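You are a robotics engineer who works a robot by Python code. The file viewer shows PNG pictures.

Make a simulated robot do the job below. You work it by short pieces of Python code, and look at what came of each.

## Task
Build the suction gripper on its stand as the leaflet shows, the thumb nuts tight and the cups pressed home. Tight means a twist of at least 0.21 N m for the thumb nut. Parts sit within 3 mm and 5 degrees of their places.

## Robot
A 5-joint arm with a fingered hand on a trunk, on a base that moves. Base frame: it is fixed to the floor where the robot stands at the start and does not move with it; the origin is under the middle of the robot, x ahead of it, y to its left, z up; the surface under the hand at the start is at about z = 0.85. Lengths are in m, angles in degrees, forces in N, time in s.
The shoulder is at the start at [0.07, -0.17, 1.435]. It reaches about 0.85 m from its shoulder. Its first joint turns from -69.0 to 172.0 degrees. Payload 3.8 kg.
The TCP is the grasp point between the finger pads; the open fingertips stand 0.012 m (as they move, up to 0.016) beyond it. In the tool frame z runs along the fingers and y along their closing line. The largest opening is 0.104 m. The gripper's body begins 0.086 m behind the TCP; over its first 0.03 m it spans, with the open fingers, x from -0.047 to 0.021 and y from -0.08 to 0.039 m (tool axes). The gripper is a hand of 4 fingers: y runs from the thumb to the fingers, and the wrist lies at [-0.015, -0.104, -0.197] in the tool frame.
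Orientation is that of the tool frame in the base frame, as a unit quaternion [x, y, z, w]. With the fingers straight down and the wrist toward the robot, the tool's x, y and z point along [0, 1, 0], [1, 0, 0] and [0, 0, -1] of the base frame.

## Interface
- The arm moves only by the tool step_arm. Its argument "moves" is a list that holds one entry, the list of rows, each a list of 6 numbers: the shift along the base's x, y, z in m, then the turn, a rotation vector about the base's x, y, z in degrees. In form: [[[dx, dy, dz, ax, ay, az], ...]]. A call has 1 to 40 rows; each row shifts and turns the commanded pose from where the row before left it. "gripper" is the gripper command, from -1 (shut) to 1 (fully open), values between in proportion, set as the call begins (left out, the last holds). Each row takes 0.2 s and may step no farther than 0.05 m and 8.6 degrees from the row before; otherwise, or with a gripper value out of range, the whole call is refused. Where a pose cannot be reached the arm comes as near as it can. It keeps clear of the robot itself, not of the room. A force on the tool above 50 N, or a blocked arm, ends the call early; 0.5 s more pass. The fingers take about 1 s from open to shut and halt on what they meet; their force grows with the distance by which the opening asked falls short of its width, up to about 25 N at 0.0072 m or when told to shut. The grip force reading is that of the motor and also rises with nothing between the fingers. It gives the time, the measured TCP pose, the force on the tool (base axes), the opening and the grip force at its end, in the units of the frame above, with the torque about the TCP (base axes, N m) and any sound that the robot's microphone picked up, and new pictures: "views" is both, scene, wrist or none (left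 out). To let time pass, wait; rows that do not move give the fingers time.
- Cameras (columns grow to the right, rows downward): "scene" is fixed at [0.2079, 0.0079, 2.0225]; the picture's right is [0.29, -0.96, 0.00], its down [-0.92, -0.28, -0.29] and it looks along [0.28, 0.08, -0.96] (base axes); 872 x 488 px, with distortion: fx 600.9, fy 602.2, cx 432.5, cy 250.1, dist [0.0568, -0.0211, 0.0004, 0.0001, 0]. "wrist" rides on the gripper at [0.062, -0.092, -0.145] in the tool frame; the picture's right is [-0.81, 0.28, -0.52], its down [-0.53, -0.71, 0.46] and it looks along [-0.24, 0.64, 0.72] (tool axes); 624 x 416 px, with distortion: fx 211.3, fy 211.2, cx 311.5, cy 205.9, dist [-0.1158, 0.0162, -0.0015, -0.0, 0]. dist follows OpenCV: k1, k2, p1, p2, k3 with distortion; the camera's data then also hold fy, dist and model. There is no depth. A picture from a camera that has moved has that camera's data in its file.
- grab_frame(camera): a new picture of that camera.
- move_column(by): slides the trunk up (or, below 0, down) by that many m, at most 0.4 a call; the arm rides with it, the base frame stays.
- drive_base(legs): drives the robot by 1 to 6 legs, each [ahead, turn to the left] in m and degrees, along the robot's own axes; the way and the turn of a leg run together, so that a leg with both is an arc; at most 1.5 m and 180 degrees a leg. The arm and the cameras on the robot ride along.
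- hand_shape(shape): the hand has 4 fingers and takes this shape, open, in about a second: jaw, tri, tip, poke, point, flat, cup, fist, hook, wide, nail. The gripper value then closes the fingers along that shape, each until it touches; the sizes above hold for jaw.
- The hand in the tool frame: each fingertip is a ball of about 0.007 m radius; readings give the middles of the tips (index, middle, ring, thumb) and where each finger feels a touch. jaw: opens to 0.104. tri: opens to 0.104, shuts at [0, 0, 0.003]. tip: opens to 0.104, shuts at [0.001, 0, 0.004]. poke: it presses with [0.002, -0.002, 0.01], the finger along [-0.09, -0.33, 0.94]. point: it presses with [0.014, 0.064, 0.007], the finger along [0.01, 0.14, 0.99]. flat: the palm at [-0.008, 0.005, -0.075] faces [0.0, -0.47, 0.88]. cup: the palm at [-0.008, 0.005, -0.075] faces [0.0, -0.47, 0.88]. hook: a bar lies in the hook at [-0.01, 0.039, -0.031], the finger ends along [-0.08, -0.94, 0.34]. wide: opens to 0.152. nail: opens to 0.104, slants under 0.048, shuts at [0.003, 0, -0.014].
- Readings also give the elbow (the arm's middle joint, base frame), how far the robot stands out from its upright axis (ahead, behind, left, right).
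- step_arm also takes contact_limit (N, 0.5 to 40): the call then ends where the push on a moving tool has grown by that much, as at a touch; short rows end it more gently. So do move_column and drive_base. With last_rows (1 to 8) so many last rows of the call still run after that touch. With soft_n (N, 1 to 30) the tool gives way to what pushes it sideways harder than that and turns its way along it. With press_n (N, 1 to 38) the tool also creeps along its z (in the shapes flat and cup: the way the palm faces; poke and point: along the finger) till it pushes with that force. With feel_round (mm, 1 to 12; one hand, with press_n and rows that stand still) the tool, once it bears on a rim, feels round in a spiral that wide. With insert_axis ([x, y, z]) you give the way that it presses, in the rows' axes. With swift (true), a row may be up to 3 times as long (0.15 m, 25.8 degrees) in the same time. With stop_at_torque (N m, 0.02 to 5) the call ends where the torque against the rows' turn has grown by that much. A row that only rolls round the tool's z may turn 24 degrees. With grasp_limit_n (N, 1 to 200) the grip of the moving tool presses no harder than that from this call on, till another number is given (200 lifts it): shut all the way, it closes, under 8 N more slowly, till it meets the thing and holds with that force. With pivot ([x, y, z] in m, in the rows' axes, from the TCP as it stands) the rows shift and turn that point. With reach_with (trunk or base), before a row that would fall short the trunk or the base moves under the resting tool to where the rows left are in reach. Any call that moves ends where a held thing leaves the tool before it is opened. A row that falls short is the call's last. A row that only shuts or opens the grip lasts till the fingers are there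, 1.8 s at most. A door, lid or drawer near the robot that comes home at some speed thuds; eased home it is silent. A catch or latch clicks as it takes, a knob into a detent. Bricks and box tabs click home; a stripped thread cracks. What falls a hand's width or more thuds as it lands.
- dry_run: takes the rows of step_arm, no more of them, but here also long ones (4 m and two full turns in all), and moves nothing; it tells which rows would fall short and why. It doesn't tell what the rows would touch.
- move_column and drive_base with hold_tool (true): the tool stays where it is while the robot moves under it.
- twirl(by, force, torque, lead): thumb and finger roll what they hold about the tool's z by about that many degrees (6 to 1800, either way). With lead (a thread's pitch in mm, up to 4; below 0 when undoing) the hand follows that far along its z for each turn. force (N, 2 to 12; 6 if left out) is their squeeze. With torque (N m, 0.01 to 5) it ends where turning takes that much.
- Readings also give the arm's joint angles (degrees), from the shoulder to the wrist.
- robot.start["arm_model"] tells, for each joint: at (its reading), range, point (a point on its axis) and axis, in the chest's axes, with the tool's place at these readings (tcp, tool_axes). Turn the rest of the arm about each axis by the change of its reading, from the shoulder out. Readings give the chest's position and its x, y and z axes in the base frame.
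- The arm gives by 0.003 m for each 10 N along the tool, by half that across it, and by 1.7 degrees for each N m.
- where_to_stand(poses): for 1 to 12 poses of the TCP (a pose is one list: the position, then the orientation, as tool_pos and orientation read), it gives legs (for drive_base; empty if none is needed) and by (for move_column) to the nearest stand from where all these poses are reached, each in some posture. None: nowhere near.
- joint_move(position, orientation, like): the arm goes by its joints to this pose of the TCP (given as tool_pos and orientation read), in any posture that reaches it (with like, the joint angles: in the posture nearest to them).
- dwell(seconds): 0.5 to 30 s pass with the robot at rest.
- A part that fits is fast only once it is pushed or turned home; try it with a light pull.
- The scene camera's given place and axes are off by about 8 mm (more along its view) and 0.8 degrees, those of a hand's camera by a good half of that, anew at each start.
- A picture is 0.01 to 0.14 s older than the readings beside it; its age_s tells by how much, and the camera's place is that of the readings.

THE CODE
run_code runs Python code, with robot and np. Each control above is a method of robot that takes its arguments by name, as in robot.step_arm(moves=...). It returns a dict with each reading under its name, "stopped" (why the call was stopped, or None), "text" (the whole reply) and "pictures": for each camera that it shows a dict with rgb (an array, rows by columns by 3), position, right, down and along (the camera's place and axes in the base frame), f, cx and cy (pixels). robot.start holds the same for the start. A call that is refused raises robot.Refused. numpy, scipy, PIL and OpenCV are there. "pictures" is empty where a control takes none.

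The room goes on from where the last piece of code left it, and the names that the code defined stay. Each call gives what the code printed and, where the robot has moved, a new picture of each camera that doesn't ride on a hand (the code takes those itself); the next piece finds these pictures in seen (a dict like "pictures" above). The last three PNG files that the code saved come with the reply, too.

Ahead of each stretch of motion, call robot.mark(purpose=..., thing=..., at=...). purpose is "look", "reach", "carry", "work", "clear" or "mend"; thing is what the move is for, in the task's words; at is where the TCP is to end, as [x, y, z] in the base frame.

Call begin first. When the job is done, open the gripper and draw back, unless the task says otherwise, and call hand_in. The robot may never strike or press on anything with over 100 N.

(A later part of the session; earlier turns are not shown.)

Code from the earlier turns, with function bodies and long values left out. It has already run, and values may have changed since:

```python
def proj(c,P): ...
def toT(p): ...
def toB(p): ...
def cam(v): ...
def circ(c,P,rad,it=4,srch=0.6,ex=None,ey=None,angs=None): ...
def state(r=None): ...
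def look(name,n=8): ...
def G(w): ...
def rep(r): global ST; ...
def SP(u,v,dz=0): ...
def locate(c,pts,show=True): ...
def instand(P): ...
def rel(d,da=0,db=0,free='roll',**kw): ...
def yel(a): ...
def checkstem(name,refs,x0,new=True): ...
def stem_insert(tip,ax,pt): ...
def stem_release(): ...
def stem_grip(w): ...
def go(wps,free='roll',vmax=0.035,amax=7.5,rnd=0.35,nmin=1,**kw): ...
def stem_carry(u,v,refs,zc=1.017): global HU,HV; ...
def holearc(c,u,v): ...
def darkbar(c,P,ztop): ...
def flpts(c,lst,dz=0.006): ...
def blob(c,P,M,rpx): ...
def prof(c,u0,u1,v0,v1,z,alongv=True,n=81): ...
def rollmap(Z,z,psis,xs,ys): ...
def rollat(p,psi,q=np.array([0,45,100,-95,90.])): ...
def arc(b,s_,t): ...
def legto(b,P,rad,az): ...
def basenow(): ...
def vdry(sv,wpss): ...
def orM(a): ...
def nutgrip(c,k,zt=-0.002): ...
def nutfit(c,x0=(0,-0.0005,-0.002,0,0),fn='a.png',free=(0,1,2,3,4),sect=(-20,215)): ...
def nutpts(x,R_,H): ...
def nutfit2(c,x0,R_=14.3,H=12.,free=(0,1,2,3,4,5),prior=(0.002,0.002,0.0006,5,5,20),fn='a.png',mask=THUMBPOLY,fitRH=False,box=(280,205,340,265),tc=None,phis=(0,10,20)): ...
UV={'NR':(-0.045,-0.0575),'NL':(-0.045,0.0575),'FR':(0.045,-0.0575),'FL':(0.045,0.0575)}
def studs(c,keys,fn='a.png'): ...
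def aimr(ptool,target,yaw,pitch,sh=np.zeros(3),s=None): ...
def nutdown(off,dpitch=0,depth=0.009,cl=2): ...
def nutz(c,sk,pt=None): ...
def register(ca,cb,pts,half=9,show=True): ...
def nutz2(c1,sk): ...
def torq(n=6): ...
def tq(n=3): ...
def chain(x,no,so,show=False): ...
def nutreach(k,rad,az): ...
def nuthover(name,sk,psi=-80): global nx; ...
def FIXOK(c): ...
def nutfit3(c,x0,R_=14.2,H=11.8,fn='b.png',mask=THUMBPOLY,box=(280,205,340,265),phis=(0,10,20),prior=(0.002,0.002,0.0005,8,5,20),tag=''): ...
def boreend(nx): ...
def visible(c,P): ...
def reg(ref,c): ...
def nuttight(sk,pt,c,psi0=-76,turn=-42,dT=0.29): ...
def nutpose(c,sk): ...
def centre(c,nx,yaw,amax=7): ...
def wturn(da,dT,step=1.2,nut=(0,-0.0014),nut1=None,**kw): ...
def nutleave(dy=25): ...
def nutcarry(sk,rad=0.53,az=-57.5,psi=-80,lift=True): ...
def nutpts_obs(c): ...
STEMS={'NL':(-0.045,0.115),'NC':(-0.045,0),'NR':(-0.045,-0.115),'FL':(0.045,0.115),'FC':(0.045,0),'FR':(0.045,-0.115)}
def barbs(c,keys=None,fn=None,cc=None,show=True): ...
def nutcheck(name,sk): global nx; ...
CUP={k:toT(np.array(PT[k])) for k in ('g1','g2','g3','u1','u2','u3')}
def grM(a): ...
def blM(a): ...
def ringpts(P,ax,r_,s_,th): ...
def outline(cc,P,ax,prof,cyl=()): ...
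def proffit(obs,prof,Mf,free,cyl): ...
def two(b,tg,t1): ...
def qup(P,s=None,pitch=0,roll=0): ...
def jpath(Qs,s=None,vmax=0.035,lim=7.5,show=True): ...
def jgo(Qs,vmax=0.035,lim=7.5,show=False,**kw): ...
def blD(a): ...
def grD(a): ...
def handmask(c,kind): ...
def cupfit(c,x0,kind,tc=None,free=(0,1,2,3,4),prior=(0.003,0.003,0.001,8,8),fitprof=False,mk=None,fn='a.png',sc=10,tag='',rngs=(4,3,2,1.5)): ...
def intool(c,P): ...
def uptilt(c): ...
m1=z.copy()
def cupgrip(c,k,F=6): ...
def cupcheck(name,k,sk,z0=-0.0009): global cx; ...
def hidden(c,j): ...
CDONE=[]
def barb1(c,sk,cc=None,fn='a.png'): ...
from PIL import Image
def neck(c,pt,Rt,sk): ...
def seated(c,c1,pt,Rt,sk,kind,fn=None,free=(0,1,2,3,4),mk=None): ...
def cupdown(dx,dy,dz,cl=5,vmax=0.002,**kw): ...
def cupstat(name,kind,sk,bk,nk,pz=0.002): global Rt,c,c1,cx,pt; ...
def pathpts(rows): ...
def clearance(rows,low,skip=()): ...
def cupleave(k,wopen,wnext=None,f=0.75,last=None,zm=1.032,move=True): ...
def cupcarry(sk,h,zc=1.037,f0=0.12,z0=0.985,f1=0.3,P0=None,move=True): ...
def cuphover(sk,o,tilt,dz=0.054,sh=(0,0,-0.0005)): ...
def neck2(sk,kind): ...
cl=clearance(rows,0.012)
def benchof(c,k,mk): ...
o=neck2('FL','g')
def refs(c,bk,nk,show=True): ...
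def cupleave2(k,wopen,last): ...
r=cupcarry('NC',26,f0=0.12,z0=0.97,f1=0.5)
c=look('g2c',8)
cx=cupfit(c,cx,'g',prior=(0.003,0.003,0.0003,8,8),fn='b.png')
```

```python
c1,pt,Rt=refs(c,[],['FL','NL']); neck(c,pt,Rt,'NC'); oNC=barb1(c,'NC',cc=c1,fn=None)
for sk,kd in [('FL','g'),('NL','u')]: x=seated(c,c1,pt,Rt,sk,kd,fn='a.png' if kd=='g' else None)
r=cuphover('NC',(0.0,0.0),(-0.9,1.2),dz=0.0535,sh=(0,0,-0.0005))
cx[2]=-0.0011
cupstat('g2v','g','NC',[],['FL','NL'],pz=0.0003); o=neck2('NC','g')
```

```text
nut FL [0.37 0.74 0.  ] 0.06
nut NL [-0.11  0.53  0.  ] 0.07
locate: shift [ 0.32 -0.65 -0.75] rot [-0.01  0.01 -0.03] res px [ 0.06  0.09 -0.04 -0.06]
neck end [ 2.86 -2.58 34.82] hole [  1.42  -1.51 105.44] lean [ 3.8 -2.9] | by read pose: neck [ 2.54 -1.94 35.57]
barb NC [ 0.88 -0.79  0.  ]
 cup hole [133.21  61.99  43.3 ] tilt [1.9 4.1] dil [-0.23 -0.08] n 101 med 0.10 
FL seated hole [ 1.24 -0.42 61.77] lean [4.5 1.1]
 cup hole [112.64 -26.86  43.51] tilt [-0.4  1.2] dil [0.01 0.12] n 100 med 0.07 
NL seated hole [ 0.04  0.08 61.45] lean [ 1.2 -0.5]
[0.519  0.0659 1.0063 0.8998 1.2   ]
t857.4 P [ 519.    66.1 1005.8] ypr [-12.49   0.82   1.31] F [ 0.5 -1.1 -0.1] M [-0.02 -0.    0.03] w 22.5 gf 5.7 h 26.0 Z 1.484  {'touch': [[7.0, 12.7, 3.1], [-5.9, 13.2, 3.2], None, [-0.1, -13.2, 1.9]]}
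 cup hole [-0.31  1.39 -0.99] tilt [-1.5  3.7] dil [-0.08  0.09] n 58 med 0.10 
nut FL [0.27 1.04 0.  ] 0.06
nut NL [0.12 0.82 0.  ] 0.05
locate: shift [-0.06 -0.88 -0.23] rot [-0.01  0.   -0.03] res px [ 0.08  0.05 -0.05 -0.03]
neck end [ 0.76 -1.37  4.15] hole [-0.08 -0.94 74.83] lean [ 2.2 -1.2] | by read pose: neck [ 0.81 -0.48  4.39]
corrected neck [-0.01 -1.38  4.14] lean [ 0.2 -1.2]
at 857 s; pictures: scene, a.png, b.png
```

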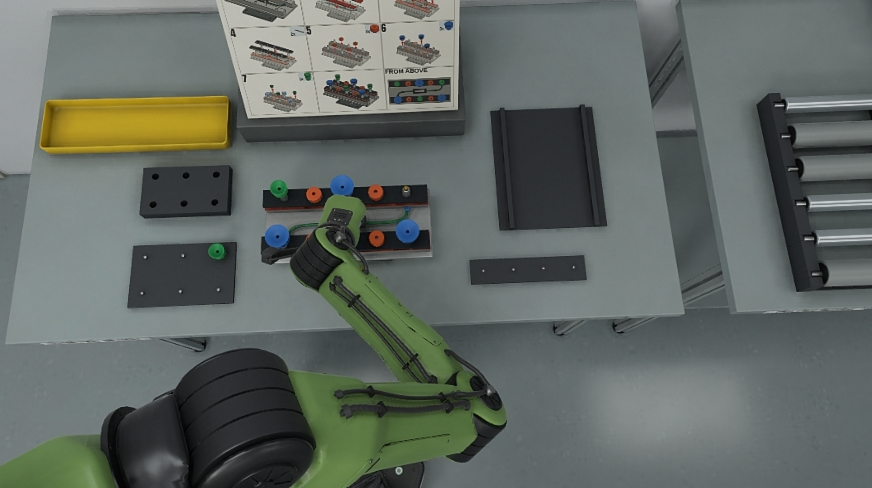

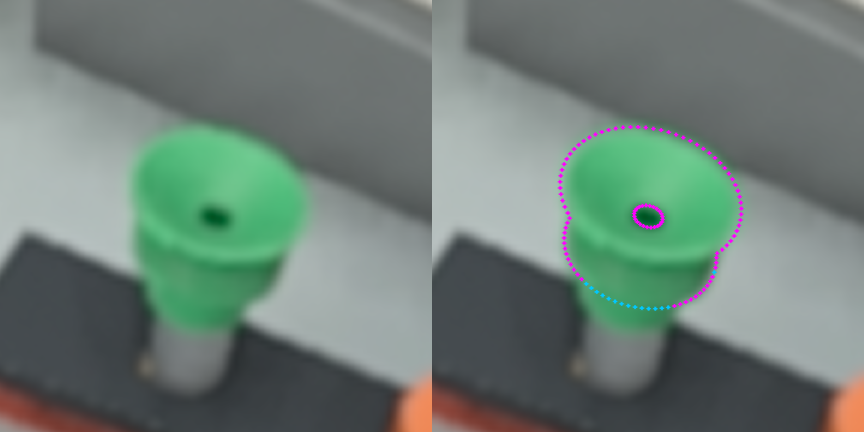

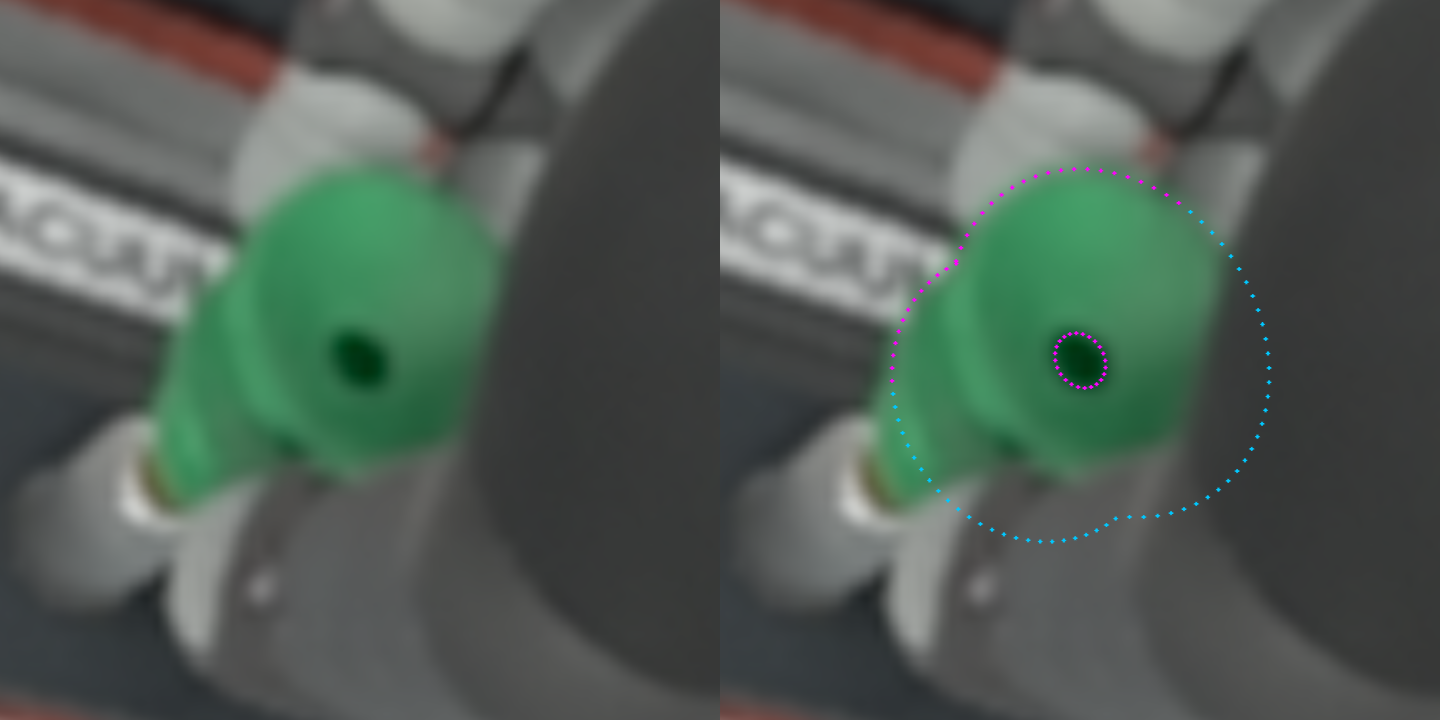

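```python
r=cupdown(0.2,1.2,-8.5)
cupstat('g2d','g','NC',[],['FL','NL']); o=neck2('NC','g')
if not r['stopped'] and o[2]<-2.2 and np.hypot(o[0]-0.3,o[1])<1.6:
    robot.mark(purpose='work',thing='green cup',at=[float(t) for t in toB(SP(*STEMS['NC'],0.057))])
    r=cupdown(0,0,-10.5,cl=13,vmax=0.0013,gripper=-1,grasp_limit_n=9)
    cupstat('g2e','g','NC',[],['FL','NL'])
```

```text
t859.1 P [520.7  66.2 997.9] ypr [-10.84   0.84   1.18] F [ 0.2  0.3 -0.6] M [ 0.03 -0.01 -0.03] w 19.1 gf 5.9 h 26.0 Z 1.485  {'touch': [[7.8, 13.8, 4.3], [-6.8, 12.5, 3.2], None, [0.6, -12.1, 1.3]]}
 cup hole [-0.43  2.57 -1.04] tilt [-3.5  2.6] dil [0.01 0.13] n 59 med 0.11 
nut FL [ 1.67 -0.31  0.  ] 0.06
nut NL [ 1.03 -0.42  0.  ] 0.04
locate: shift [-0.59  0.31 -1.02] rot [ 0.    0.02 -0.02] res px [ 0.03  0.06 -0.03 -0.03]
neck end [ 2.32 -0.96 -4.68] hole [ 2.    0.13 65.99] lean [ 0.8 -2.9] | by read pose: neck [ 2.92 -1.27 -3.66]
corrected neck [ 1.55 -0.99 -4.68] lean [-1.2 -3. ]
t861.7 P [519.4  67.6 989.7] ypr [-9.2   0.86  1.02] F [ 0.6 -0.9  7.5] M [-0.01 -0.04  0.  ] w 16.0 gf 9.0 h 26.0 Z 1.485  {'touch': [[7.6, 12.0, 3.4], [-9.0, 12.3, 3.5], None, [-0.3, -12.6, 2.2]], 'heard': 'snap'}
 cup hole [-0.97  1.24 -3.75] tilt [-1.3  6.1] dil [0.01 0.02] n 56 med 0.10 
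nut FL [-0.27  0.65  0.  ] 0.1
nut NL [-0.15  0.66  0.  ] 0.06
locate: shift [ 0.04 -0.63  0.21] rot [-0.01 -0.   -0.  ] res px [-0.   -0.01  0.01  0.01]
neck end [ 2.1  -0.3  -8.82] hole [ 0.23  0.15 61.79] lean [ 5.  -1.2] | by read pose: neck [ 2.06  0.34 -9.03]
at 862 s; pictures: scene, b.png
```

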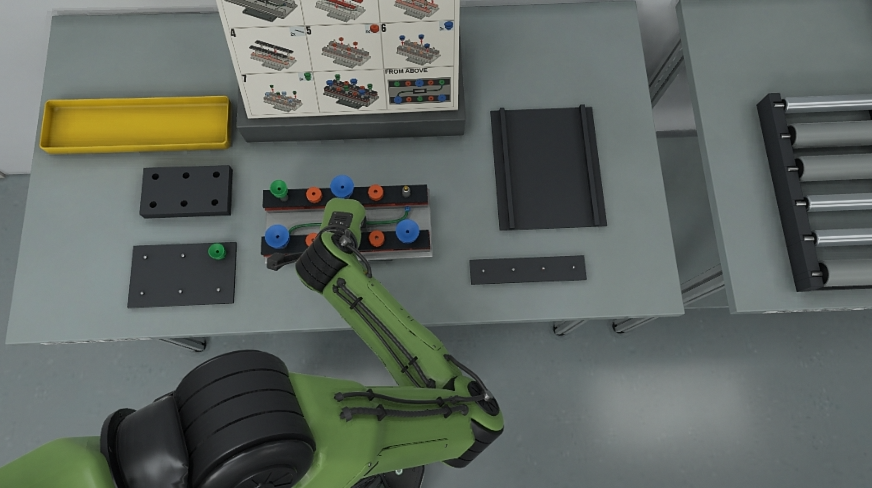

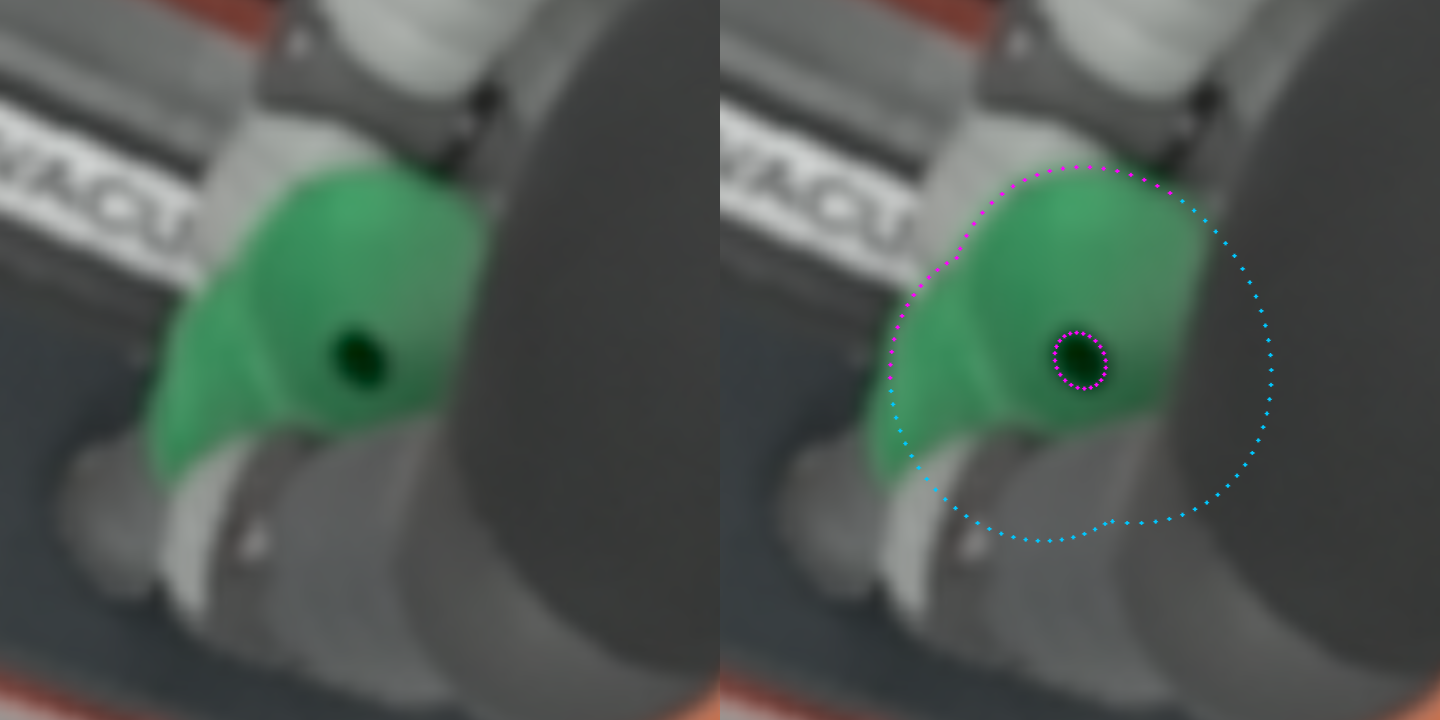

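```python
CDONE.append('NC')
def cupleave3(k,wopen,last,move=True):
    s=state(); P0=toT(s['p']); tg=np.r_[CUP[k][:2],0.912]
    Qs=lambda P0:[qup(P0+[0,0,0.042]),qup([*(P0[:2]+0.3*(tg-P0)[:2]),1.035]),qup([*(P0[:2]+0.58*(tg-P0)[:2]),1.035]),qup([*(P0[:2]+0.82*(tg-P0)[:2]),1.022]),qup([*(P0[:2]+0.99*(tg-P0)[:2]),0.955]),qup(tg)]
    cl=clearance(jpath(Qs(P0),None,0.035,7,False),0.012,skip=[last]); print(cl,np.round(Qs(P0),0).tolist()); assert min(list(cl.values())+[99])>8
    robot.mark(purpose='clear',thing='green cup',at=[float(t) for t in toB(P0)])
    r=rep(robot.step_arm(moves=[[[0]*6]],gripper=G(wopen)))
    s=state(); P0=toT(s['p'])
    robot.mark(purpose='reach',thing='green cup',at=[float(t) for t in toB(tg)])
    r=jgo(Qs(P0),vmax=0.035,lim=7); assert not r['stopped']; return r
r=cupleave3('g3',0.042,'NC')
c=look('g3h',8)
x=cupfit(c,np.r_[intool(c,CUP['g3']),uptilt(c)],'g',free=(0,1),mk=m1,fn='b.png')
Image.fromarray(c['rgb'].astype(np.uint8)).resize((1248,832),Image.LANCZOS).save('c.png')
cupcarry('FR',18,f0=0.06,z0=0.985,f1=0.2,move=False)
```

```text
{'NL': 13.7} [[-23.0, 34.0, 127.0, -78.0, 59.0], [-16.0, 20.0, 126.0, -77.0, 34.0], [-9.0, 8.0, 123.0, -77.0, 13.0], [-4.0, -1.0, 116.0, -74.0, -2.0], [-2.0, -6.0, 99.0, -61.0, -9.0], [-2.0, -5.0, 90.0, -52.0, -9.0]]
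t864.1 P [519.2  67.4 989.8] ypr [-9.3   0.83  1.11] F [-0.8 -0.7 -0.6] M [-0.02 -0.   -0.01] w 42.4 gf 0.1 h 26.0 Z 1.484  {'mean force': [-0.32, 0.13, 0.49]}
t867.2 P [534.3 322.4 909.9] ypr [33.15 -0.08  0.35] F [-0.2  0.3 -0.3] M [-0.01  0.01  0.01] w 43.0 gf 0.0 h 26.0 Z 1.484  
 cup hole [ 1.23  0.49 31.62] tilt [0.1 0.4] dil [0.09 0.07] n 90 med 0.08 
{'NL': 15.4, 'FL': 13.0, 'FC': 11.8} [0.64  0.029 1.037] [[-2.0, -4.0, 106.0, -67.0, -6.0], [-1.0, 2.0, 117.0, -79.0, 4.0], [-3.0, 21.0, 115.0, -81.0, 36.0], [-1.0, 34.0, 105.0, -88.0, 67.0]]
at 867 s; pictures: scene, b.png, c.png
```

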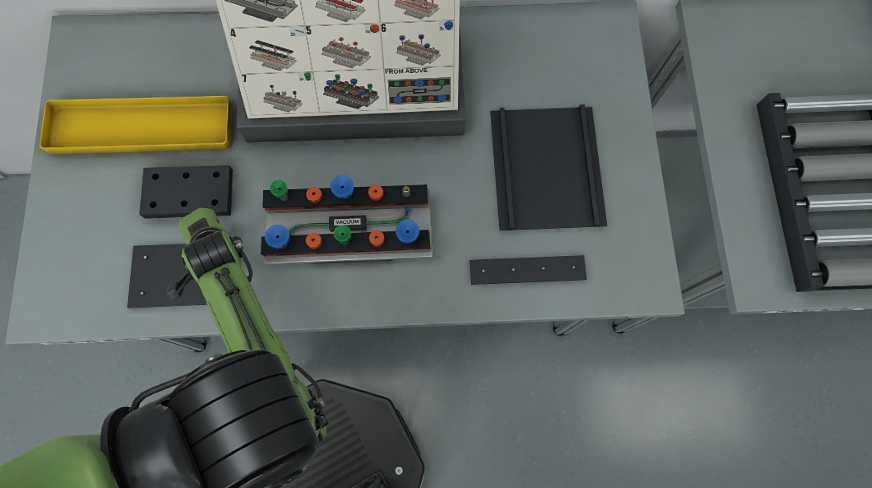

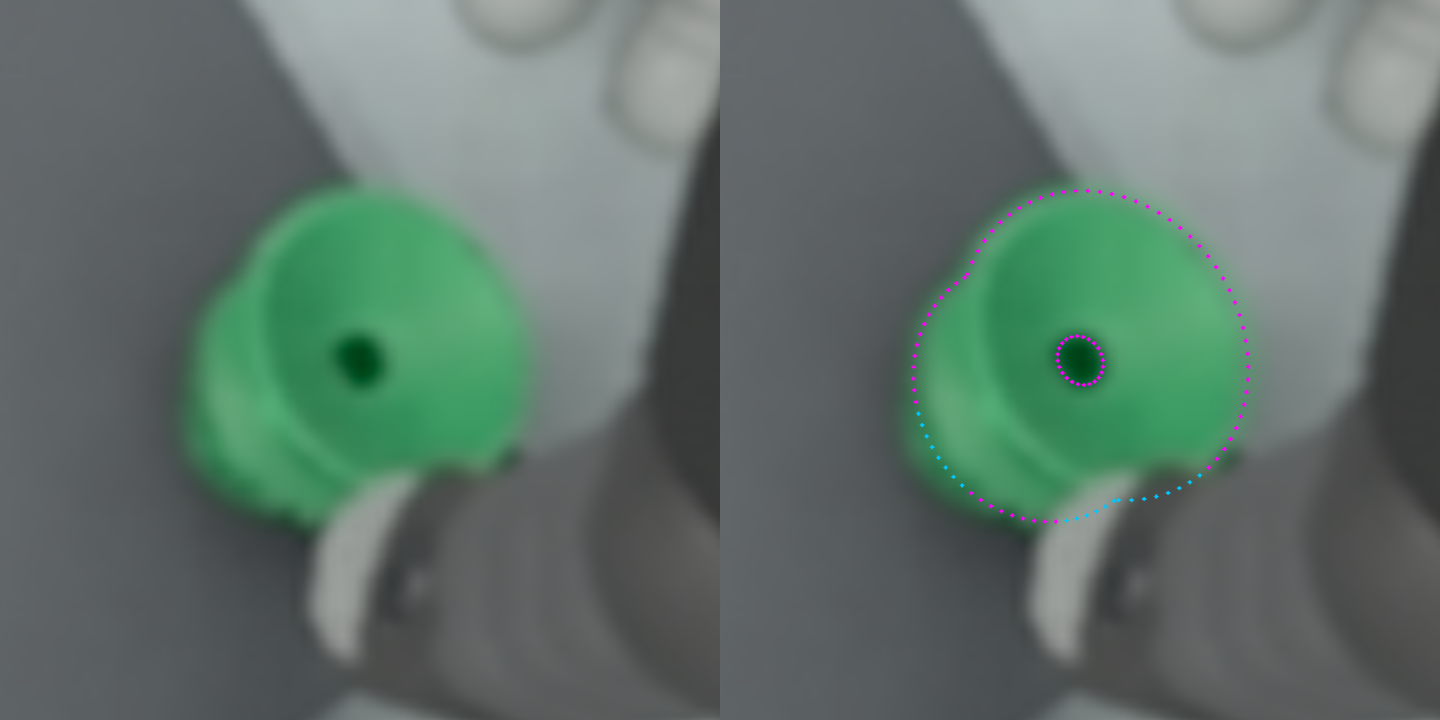

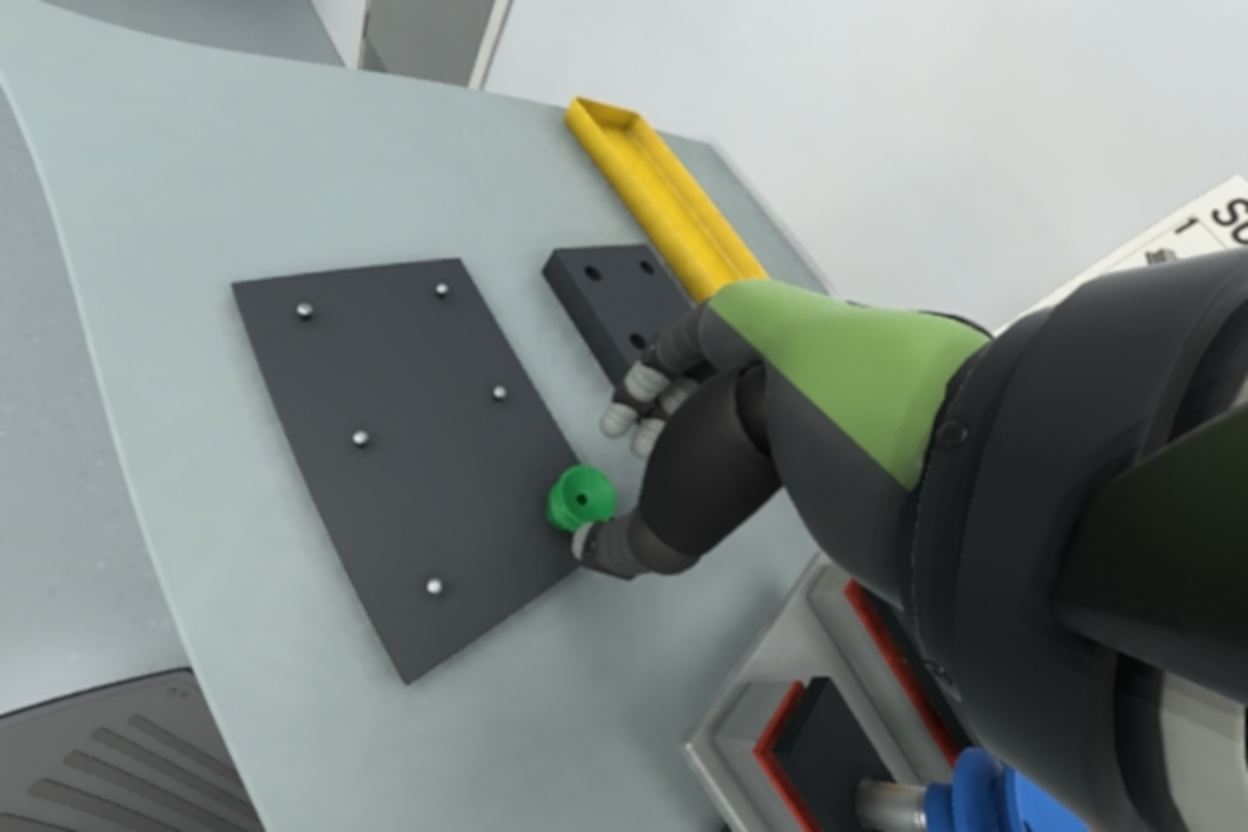

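```python
r=cupgrip(c,'g3')
c=look('g3g',8); cx=cupfit(c,np.r_[0,0.0005,-0.0012,0,0],'g',prior=(0.003,0.003,0.0003,8,8),fn='a.png')
assert 0.017<r['gripper_width']<0.027 and np.abs(cx[3:5]).max()<7
robot.mark(purpose='carry',thing='green cup',at=[float(t) for t in toB(SP(*STEMS['FR'],0.057))])
r=rel([0,0,22],free='yaw',vmax=0.011); assert r['gripper_width']>0.016
r=cupcarry('FR',18,f0=0.06,z0=0.985,f1=0.2)
c=look('g3c',8); cx=cupfit(c,cx,'g',prior=(0.003,0.003,0.0003,8,8),fn='b.png')
Image.fromarray(c['rgb'].astype(np.uint8)).resize((1248,832),Image.LANCZOS).save('c.png')
```

```text
cup hole [ 1.23  0.49 31.62] tilt [0.1 0.4] dil [0.09 0.07] n 90 med 0.08 
to go [ -1.    0.8 -33. ]
t868.9 P [532.6 322.9 876.5] ypr [32.57  0.02 -0.32] F [ 0.7  0.1 -0.8] M [-0.01 -0.02  0.01] w 43.0 gf 0.0 h 26.0 Z 1.484  
t870.6 P [532.6 322.8 876.5] ypr [32.57  0.02 -0.28] F [-0.2  0.1  0.6] M [-0.02  0.01  0.02] w 21.8 gf 4.8 h 26.0 Z 1.484  {'mean force': [-0.02, 0.14, -0.02], 'touch': [[6.9, 12.1, 2.8], [-6.5, 12.4, 2.9], None, [-0.2, -13.3, 1.8]]}
[[0.0095, 0.0181, 0.004], [-0.0093, 0.0169, 0.0042], [-0.0252, -0.0069, -0.0597], [-0.0006, -0.0181, 0.0026]]
 cup hole [-0.5   1.34 -1.2 ] tilt [0.7 0. ] dil [0.02 0.22] n 58 med 0.10 
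t872.0 P [532.9 322.5 898.3] ypr [32.96 -0.1  -0.36] F [-0.2 -0.6  0.6] M [-0.03 -0.01  0.04] w 19.9 gf 4.6 h 26.0 Z 1.483  {'touch': [[6.8, 12.3, 3.0], [-6.6, 12.5, 3.5], None, [-0.3, -13.3, 3.1]]}
{'NL': 15.3, 'FL': 13.1, 'FC': 11.7} [0.64  0.029 1.037] [[-2.0, -4.0, 106.0, -67.0, -7.0], [-1.0, 2.0, 117.0, -79.0, 4.0], [-3.0, 21.0, 115.0, -81.0, 36.0], [-0.0, 34.0, 105.0, -88.0, 67.0]]
t875.9 P [ 641.2   28.7 1035.8] ypr [-35.56   0.12  -0.09] F [ 0.5  0.8 -0.1] M [0.   0.03 0.01] w 20.6 gf 5.7 h 26.0 Z 1.483  {'touch': [[5.7, 13.5, 2.8], [-7.0, 12.3, 2.8], None, [-0.1, -13.1, 3.2]]}
t877.3 P [ 609.1  -51.8 1036.4] ypr [-43.56   0.22  -0.02] F [ 0.3  0.8 -0.4] M [ 0.01 -0.    0.01] w 20.6 gf 5.9 h 17.9 Z 1.484  {'touch': [[5.9, 13.4, 2.1], [-7.4, 12.4, 4.2], None, [0.3, -12.7, 2.9]]}
 cup hole [-0.96  0.97 -1.36] tilt [-0.4  2.7] dil [0.15 0.08] n 56 med 0.08
at 877 s; pictures: scene, a.png, b.png, c.png
```

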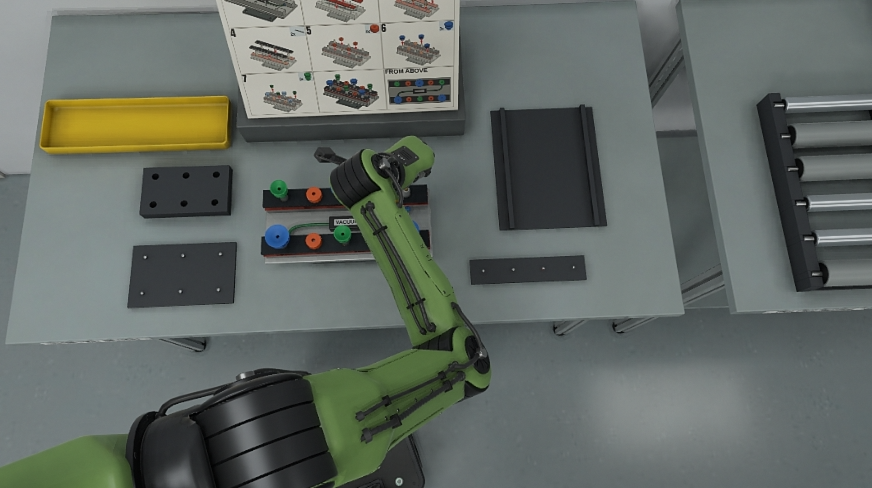

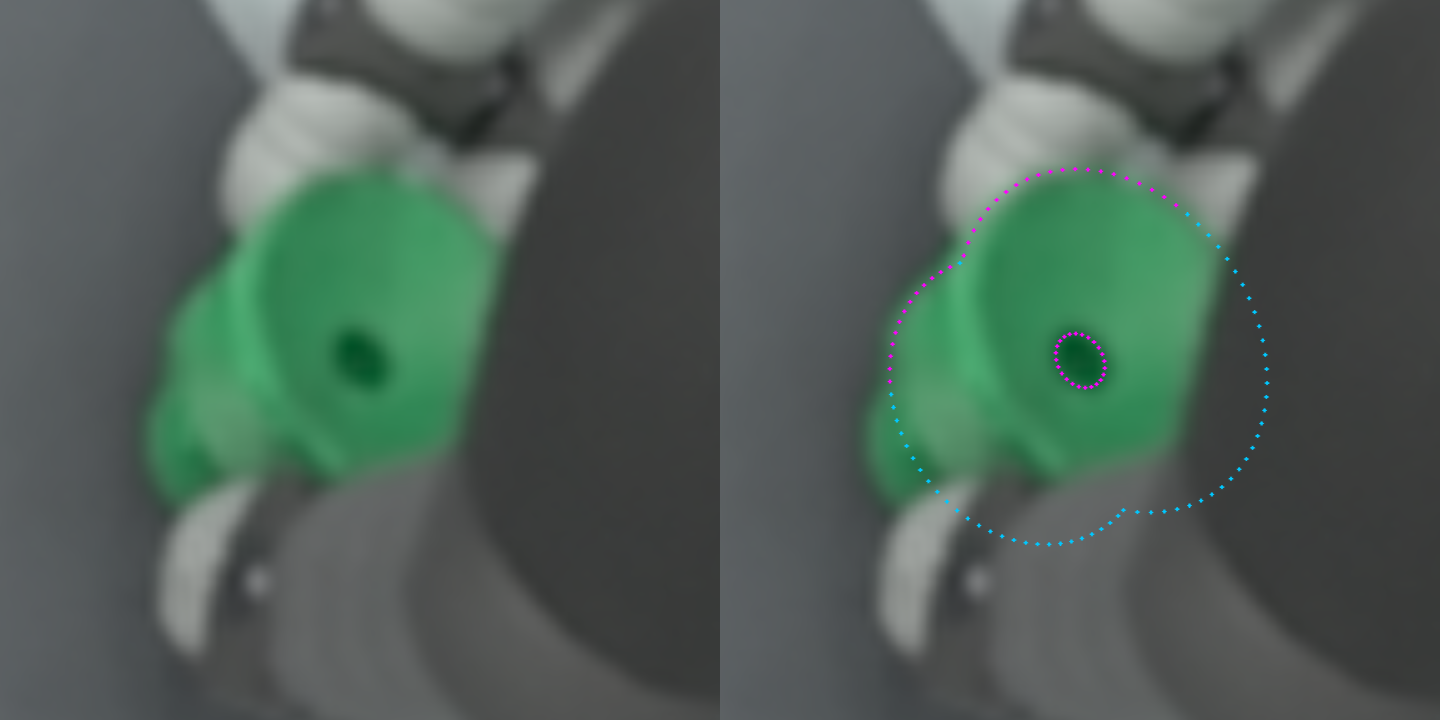

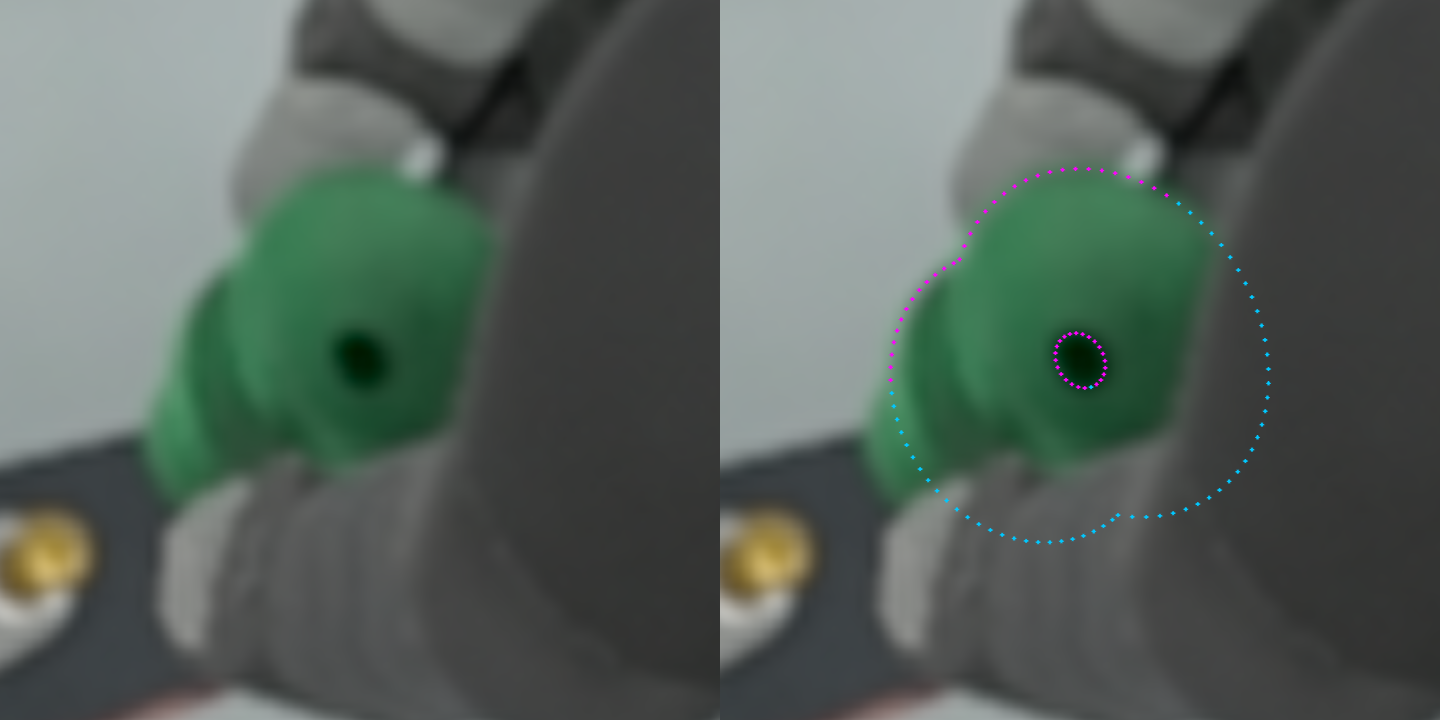

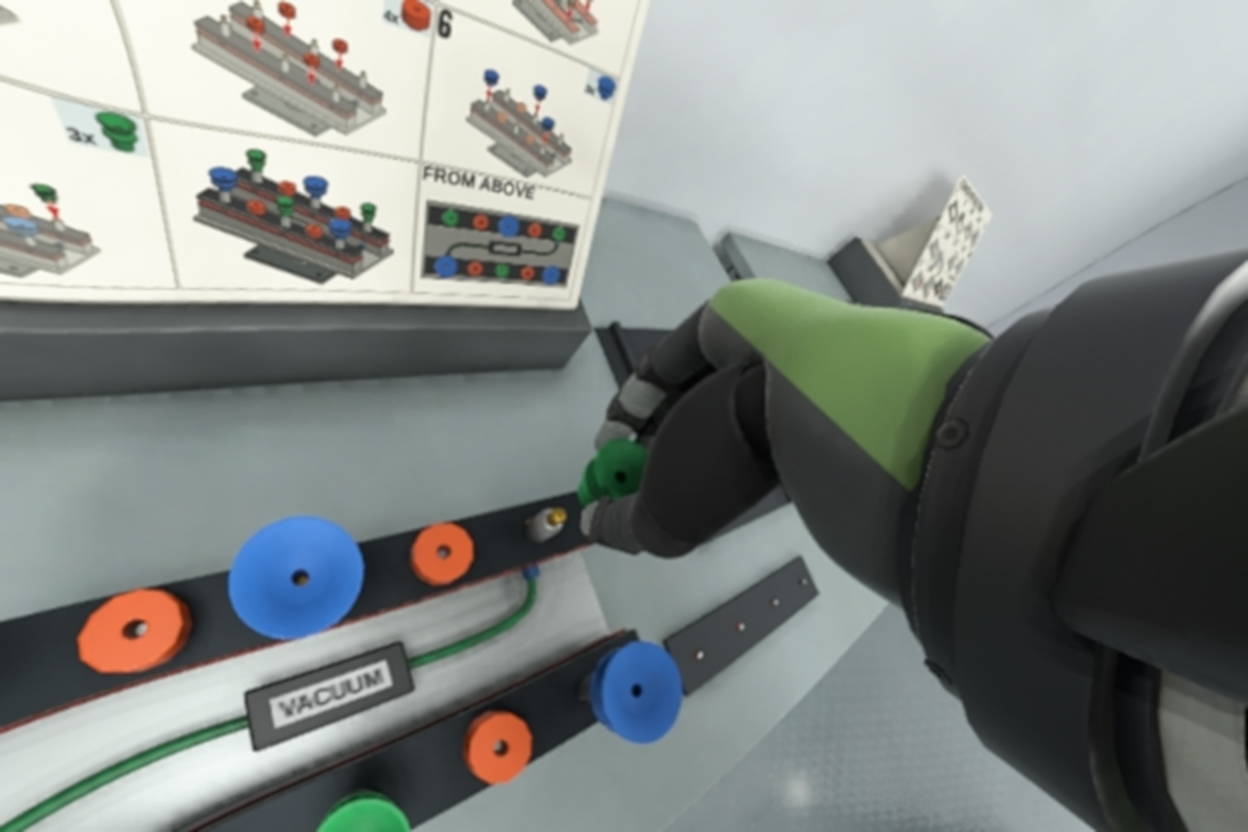

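```python
c1,pt,Rt=refs(c,[],['FL','FR','NR']); neck(c,pt,Rt,'FR'); oFR=barb1(c,'FR',cc=c1,fn=None)
x=seated(c,c1,pt,Rt,'NR','u',fn=None)
r=cuphover('FR',(0.0002,0.0001),(-0.2,0.5),dz=0.0535,sh=(0,0,-0.0005))
cx[2]=-0.0013
cupstat('g3v','g','FR',[],['FL','FR','NR'],pz=0.0003); o=neck2('FR','g')
```

```text
nut FL [ 0.32 -0.08  0.  ] 0.06
nut FR [ 0.4  -0.14  0.  ] 0.09
nut NR [ 0.19 -0.16  0.  ] 0.07
locate: shift [-0.29  0.12 -0.21] rot [0.01 0.   0.  ] res px [-0.03  0.    0.05  0.07 -0.02 -0.06]
neck end [ 0.09 -3.97 35.  ] hole [ -0.62  -3.23 105.68] lean [ 1.9 -2. ] | by read pose: neck [ 0.38 -4.09 35.21]
barb FR [ 0.36 -1.34  0.  ]
 cup hole [-60.5  -66.13  43.51] tilt [-2.2  0.9] dil [-0.   -0.03] n 105 med 0.10 
NR seated hole [-0.17 -0.75 60.54] lean [-0.7 -2.1]
[ 0.6095 -0.0489  1.0059  0.2     0.5   ]
t879.0 P [ 609.6  -48.3 1005.7] ypr [-38.85   0.26   0.5 ] F [ 0.6  0.1 -0.1] M [0.02 0.02 0.01] w 19.6 gf 6.0 h 17.9 Z 1.484  {'touch': [[6.9, 12.4, 3.0], [-7.5, 11.9, 4.2], None, [-1.0, -13.0, 3.3]]}
 cup hole [-0.86  0.99 -1.36] tilt [-1.1  0.5] dil [0.03 0.02] n 57 med 0.08 
nut FL [0.24 0.51 0.  ] 0.04
nut FR [0.32 0.1  0.  ] 0.09
nut NR [-0.19  0.01  0.  ] 0.04
locate: shift [-0.09 -0.24 -0.79] rot [ 0.01 -0.01 -0.  ] res px [-0.02  0.    0.08  0.07 -0.04 -0.06]
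neck end [-0.01 -0.16  3.96] hole [ 0.16  0.09 74.65] lean [-0.5 -0.7] | by read pose: neck [0.08 0.07 4.74]
corrected neck [-0.7   0.17  3.97] lean [-2.3  0.2]
at 879 s; pictures: scene, b.png
```

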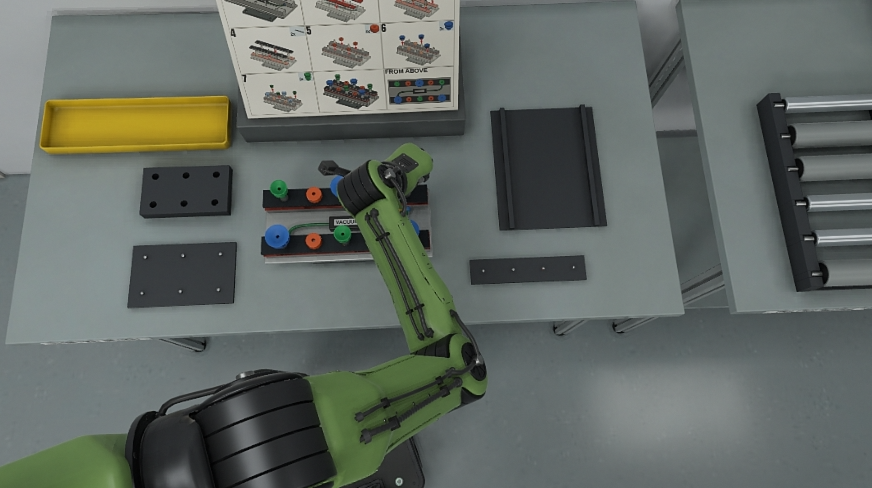

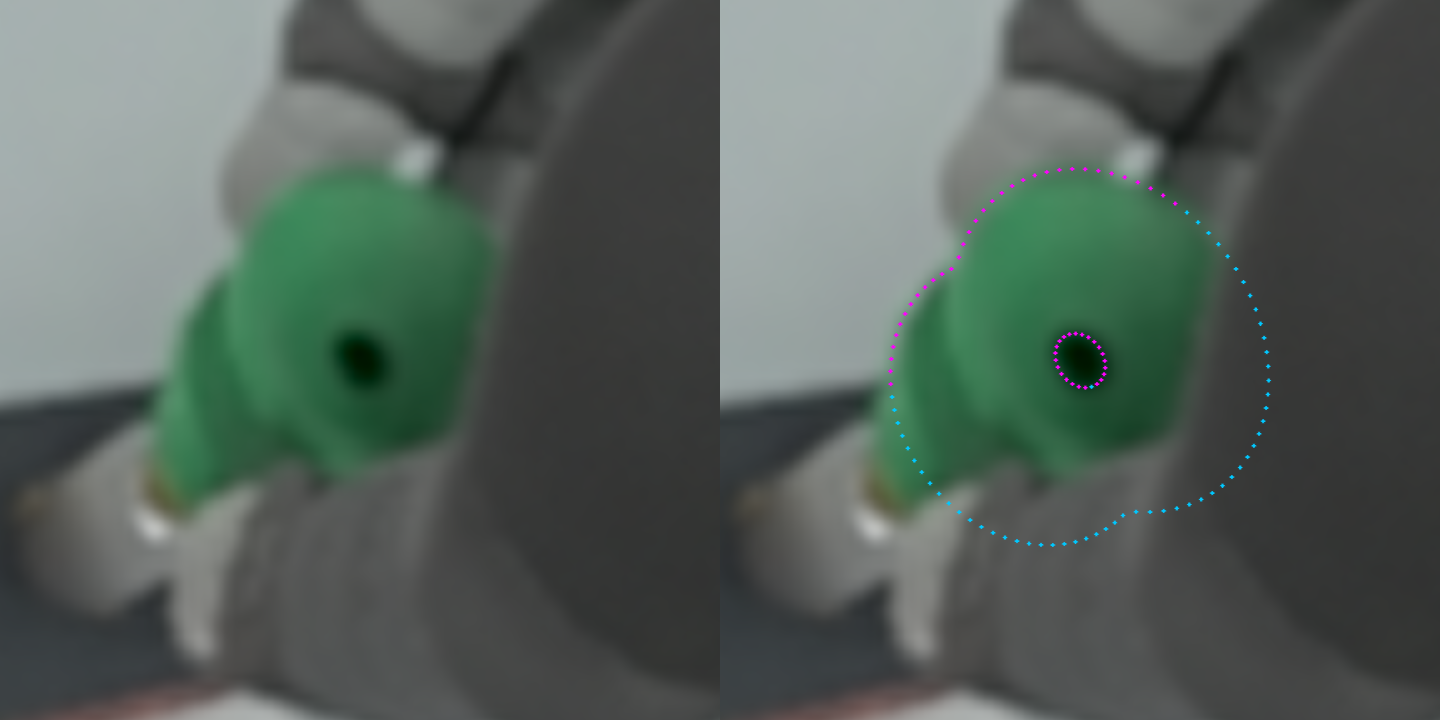

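```python
r=cupdown(0.3,-0.3,-8.5)
cupstat('g3d','g','FR',[],['FL','FR','NR']); o=neck2('FR','g')
if not r['stopped'] and o[2]<-2.2 and np.hypot(o[0]-0.2,o[1]+0.2)<1.7:
    robot.mark(purpose='work',thing='green cup',at=[float(t) for t in toB(SP(*STEMS['FR'],0.057))])
    r=cupdown(0,0,-10.5,cl=13,vmax=0.0013,gripper=-1,grasp_limit_n=9)
    cupstat('g3e','g','FR',[],['FL','FR','NR'])
```

```text
t880.8 P [610.1 -48.6 997.3] ypr [-37.78   0.28   0.52] F [-0.5 -0.5  0.7] M [-0.01  0.01 -0.02] w 19.4 gf 5.6 h 17.9 Z 1.484  {'touch': [[8.0, 12.7, 1.9], [-8.2, 12.0, 2.8], None, [-0.3, -11.8, 1.7]]}
 cup hole [-0.03  2.51 -1.83] tilt [-3.7 -0.1] dil [-0.02  0.1 ] n 59 med 0.07 
nut FL [0.11 0.33 0.  ] 0.05
nut FR [0.3  0.36 0.  ] 0.05
nut NR [0.14 0.27 0.  ] 0.04
locate: shift [-0.22 -0.33 -0.05] rot [ 0.01 -0.   -0.03] res px [-0.02 -0.04  0.06  0.11 -0.02 -0.04]
neck end [ 1.48 -1.36 -3.29] hole [ 2.44 -0.5  67.37] lean [-2.6 -2.3] | by read pose: neck [ 1.7  -1.03 -3.24]
corrected neck [ 0.79 -1.04 -3.26] lean [-4.4 -1.4]
t883.2 P [609.5 -48.6 989.1] ypr [-35.89   0.22   0.3 ] F [-1.7 -2.2  3.8] M [-0.03 -0.03  0.01] w 19.0 gf 9.1 h 17.9 Z 1.484  {'touch': [[7.3, 13.0, 3.4], [-8.6, 11.8, 2.6], None, [-0.1, -13.1, 2.2]], 'heard': 'snap'}
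 cup hole [-1.04  1.77 -3.02] tilt [-3.   7.1] dil [ 0.   -0.01] n 55 med 0.09 
nut FL [0.11 0.95 0.  ] 0.05
nut FR [0.17 0.6  0.  ] 0.05
nut NR [-0.29  0.57  0.  ] 0.03
locate: shift [ 0.07 -0.72 -0.61] rot [ 0.   -0.01  0.01] res px [-0.03  0.    0.07  0.09 -0.02 -0.09]
neck end [  2.37  -3.39 -10.61] hole [ 0.91 -1.08 59.91] lean [ 3.8 -6.2] | by read pose: neck [  2.29  -2.68 -10.01]
at 883 s; pictures: scene, b.png
```

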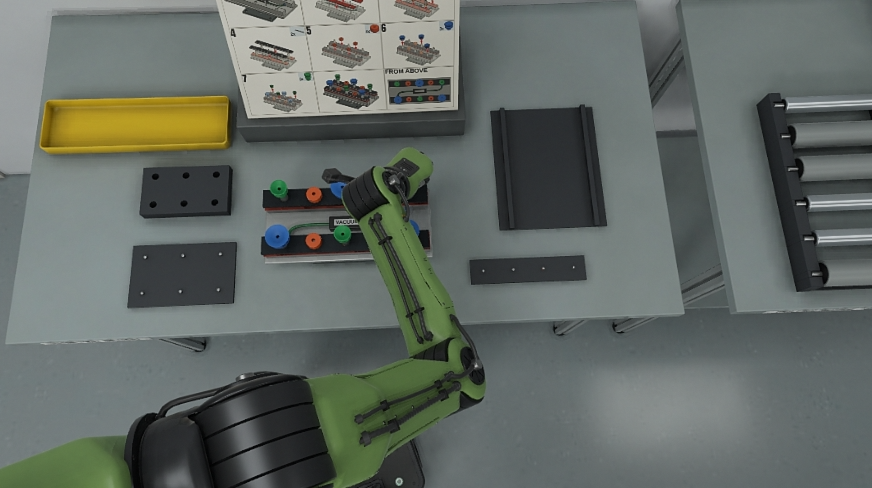

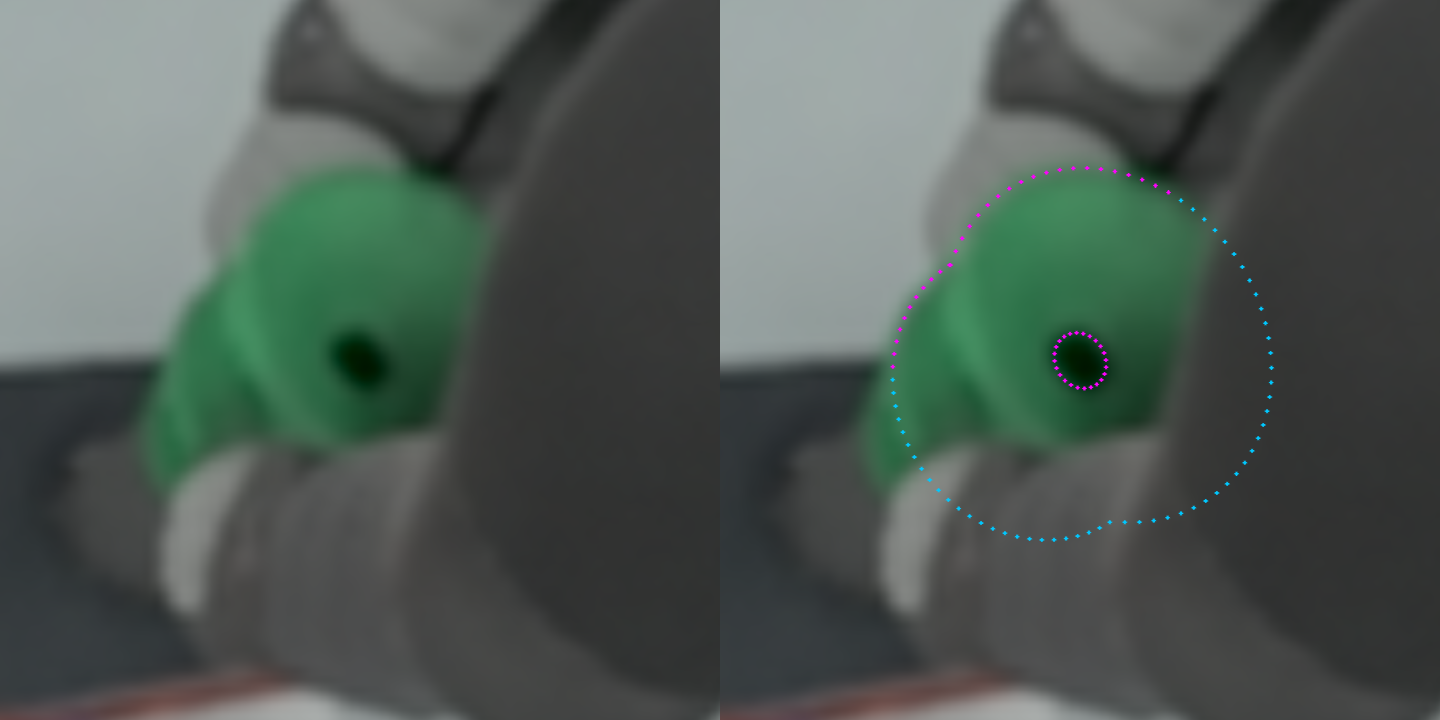

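```python
CDONE.append('FR')
s=state(); P0=toT(s['p']); end=np.array([0.41,0.06,1.075])
print(np.round([qup(P0+[0,0,0.06]),qup([0.51,0.0,1.075]),qup(end)],1))
robot.mark(purpose='clear',thing='green cup',at=[float(t) for t in toB(end)])
r=rep(robot.step_arm(moves=[[[0]*6]],gripper=G(0.044)))
r=go([[P0[0],P0[1],1.045,0,0]],free='yaw',vmax=0.02); assert not r['stopped']
cF1=look('fin1',8)
Qs=[qup([0.51,0.005,1.075]),qup(end)]
cl=clearance(jpath(Qs,None,0.035,7,False),0.016); print(cl); assert min(cl.values())>15
r=jgo(Qs,vmax=0.035,lim=7,gripper=1); assert not r['stopped']
cF2=look('fin2',8)
Image.fromarray(cF1['rgb'].astype(np.uint8)).resize((1248,832),Image.LANCZOS).save('a.png')
Image.fromarray(cF2['rgb'].astype(np.uint8)).resize((1248,832),Image.LANCZOS).save('b.png')
```

```text
[[  0.5  33.7 106.1 -90.5  67.3]
 [-15.7  34.5 130.7 -94.1  64.9]
 [-35.6  30.7 145.2 -76.8  43.6]]
t884.9 P [611.4 -49.5 988.5] ypr [-35.88   0.22   0.3 ] F [ 0.6 -0.3  0.3] M [0.02 0.   0.  ] w 43.3 gf 0.2 h 18.0 Z 1.484  {'mean force': [-0.57, -0.56, 0.57]}
t886.2 P [ 608.5  -47.6 1044.2] ypr [-44.05  -0.17   0.16] F [ 0.3 -0.4  0.2] M [0.   0.   0.01] w 43.5 gf 0.1 h 17.9 Z 1.484  
Traceback (most recent call last):
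  File "code229", line 9, in <module>
    cl=clearance(jpath(Qs,None,0.035,7,False),0.016); print(cl); assert min(cl.values())>15
                 ~~~~~^^^^^^^^^^^^^^^^^^^^^^^
  File "code183", line 19, in jpath
    assert min(margin(q) for q in F)>2 and F[:,1].min()>-9.5,(F[:,1].min())
           ^^^^^^^^^^^^^^^^^^^^^^^^^^^^^^^^^^^^^^^^^^^^^^^^^
AssertionError: 30.913064944635703
at 886 s; pictures: scene
```

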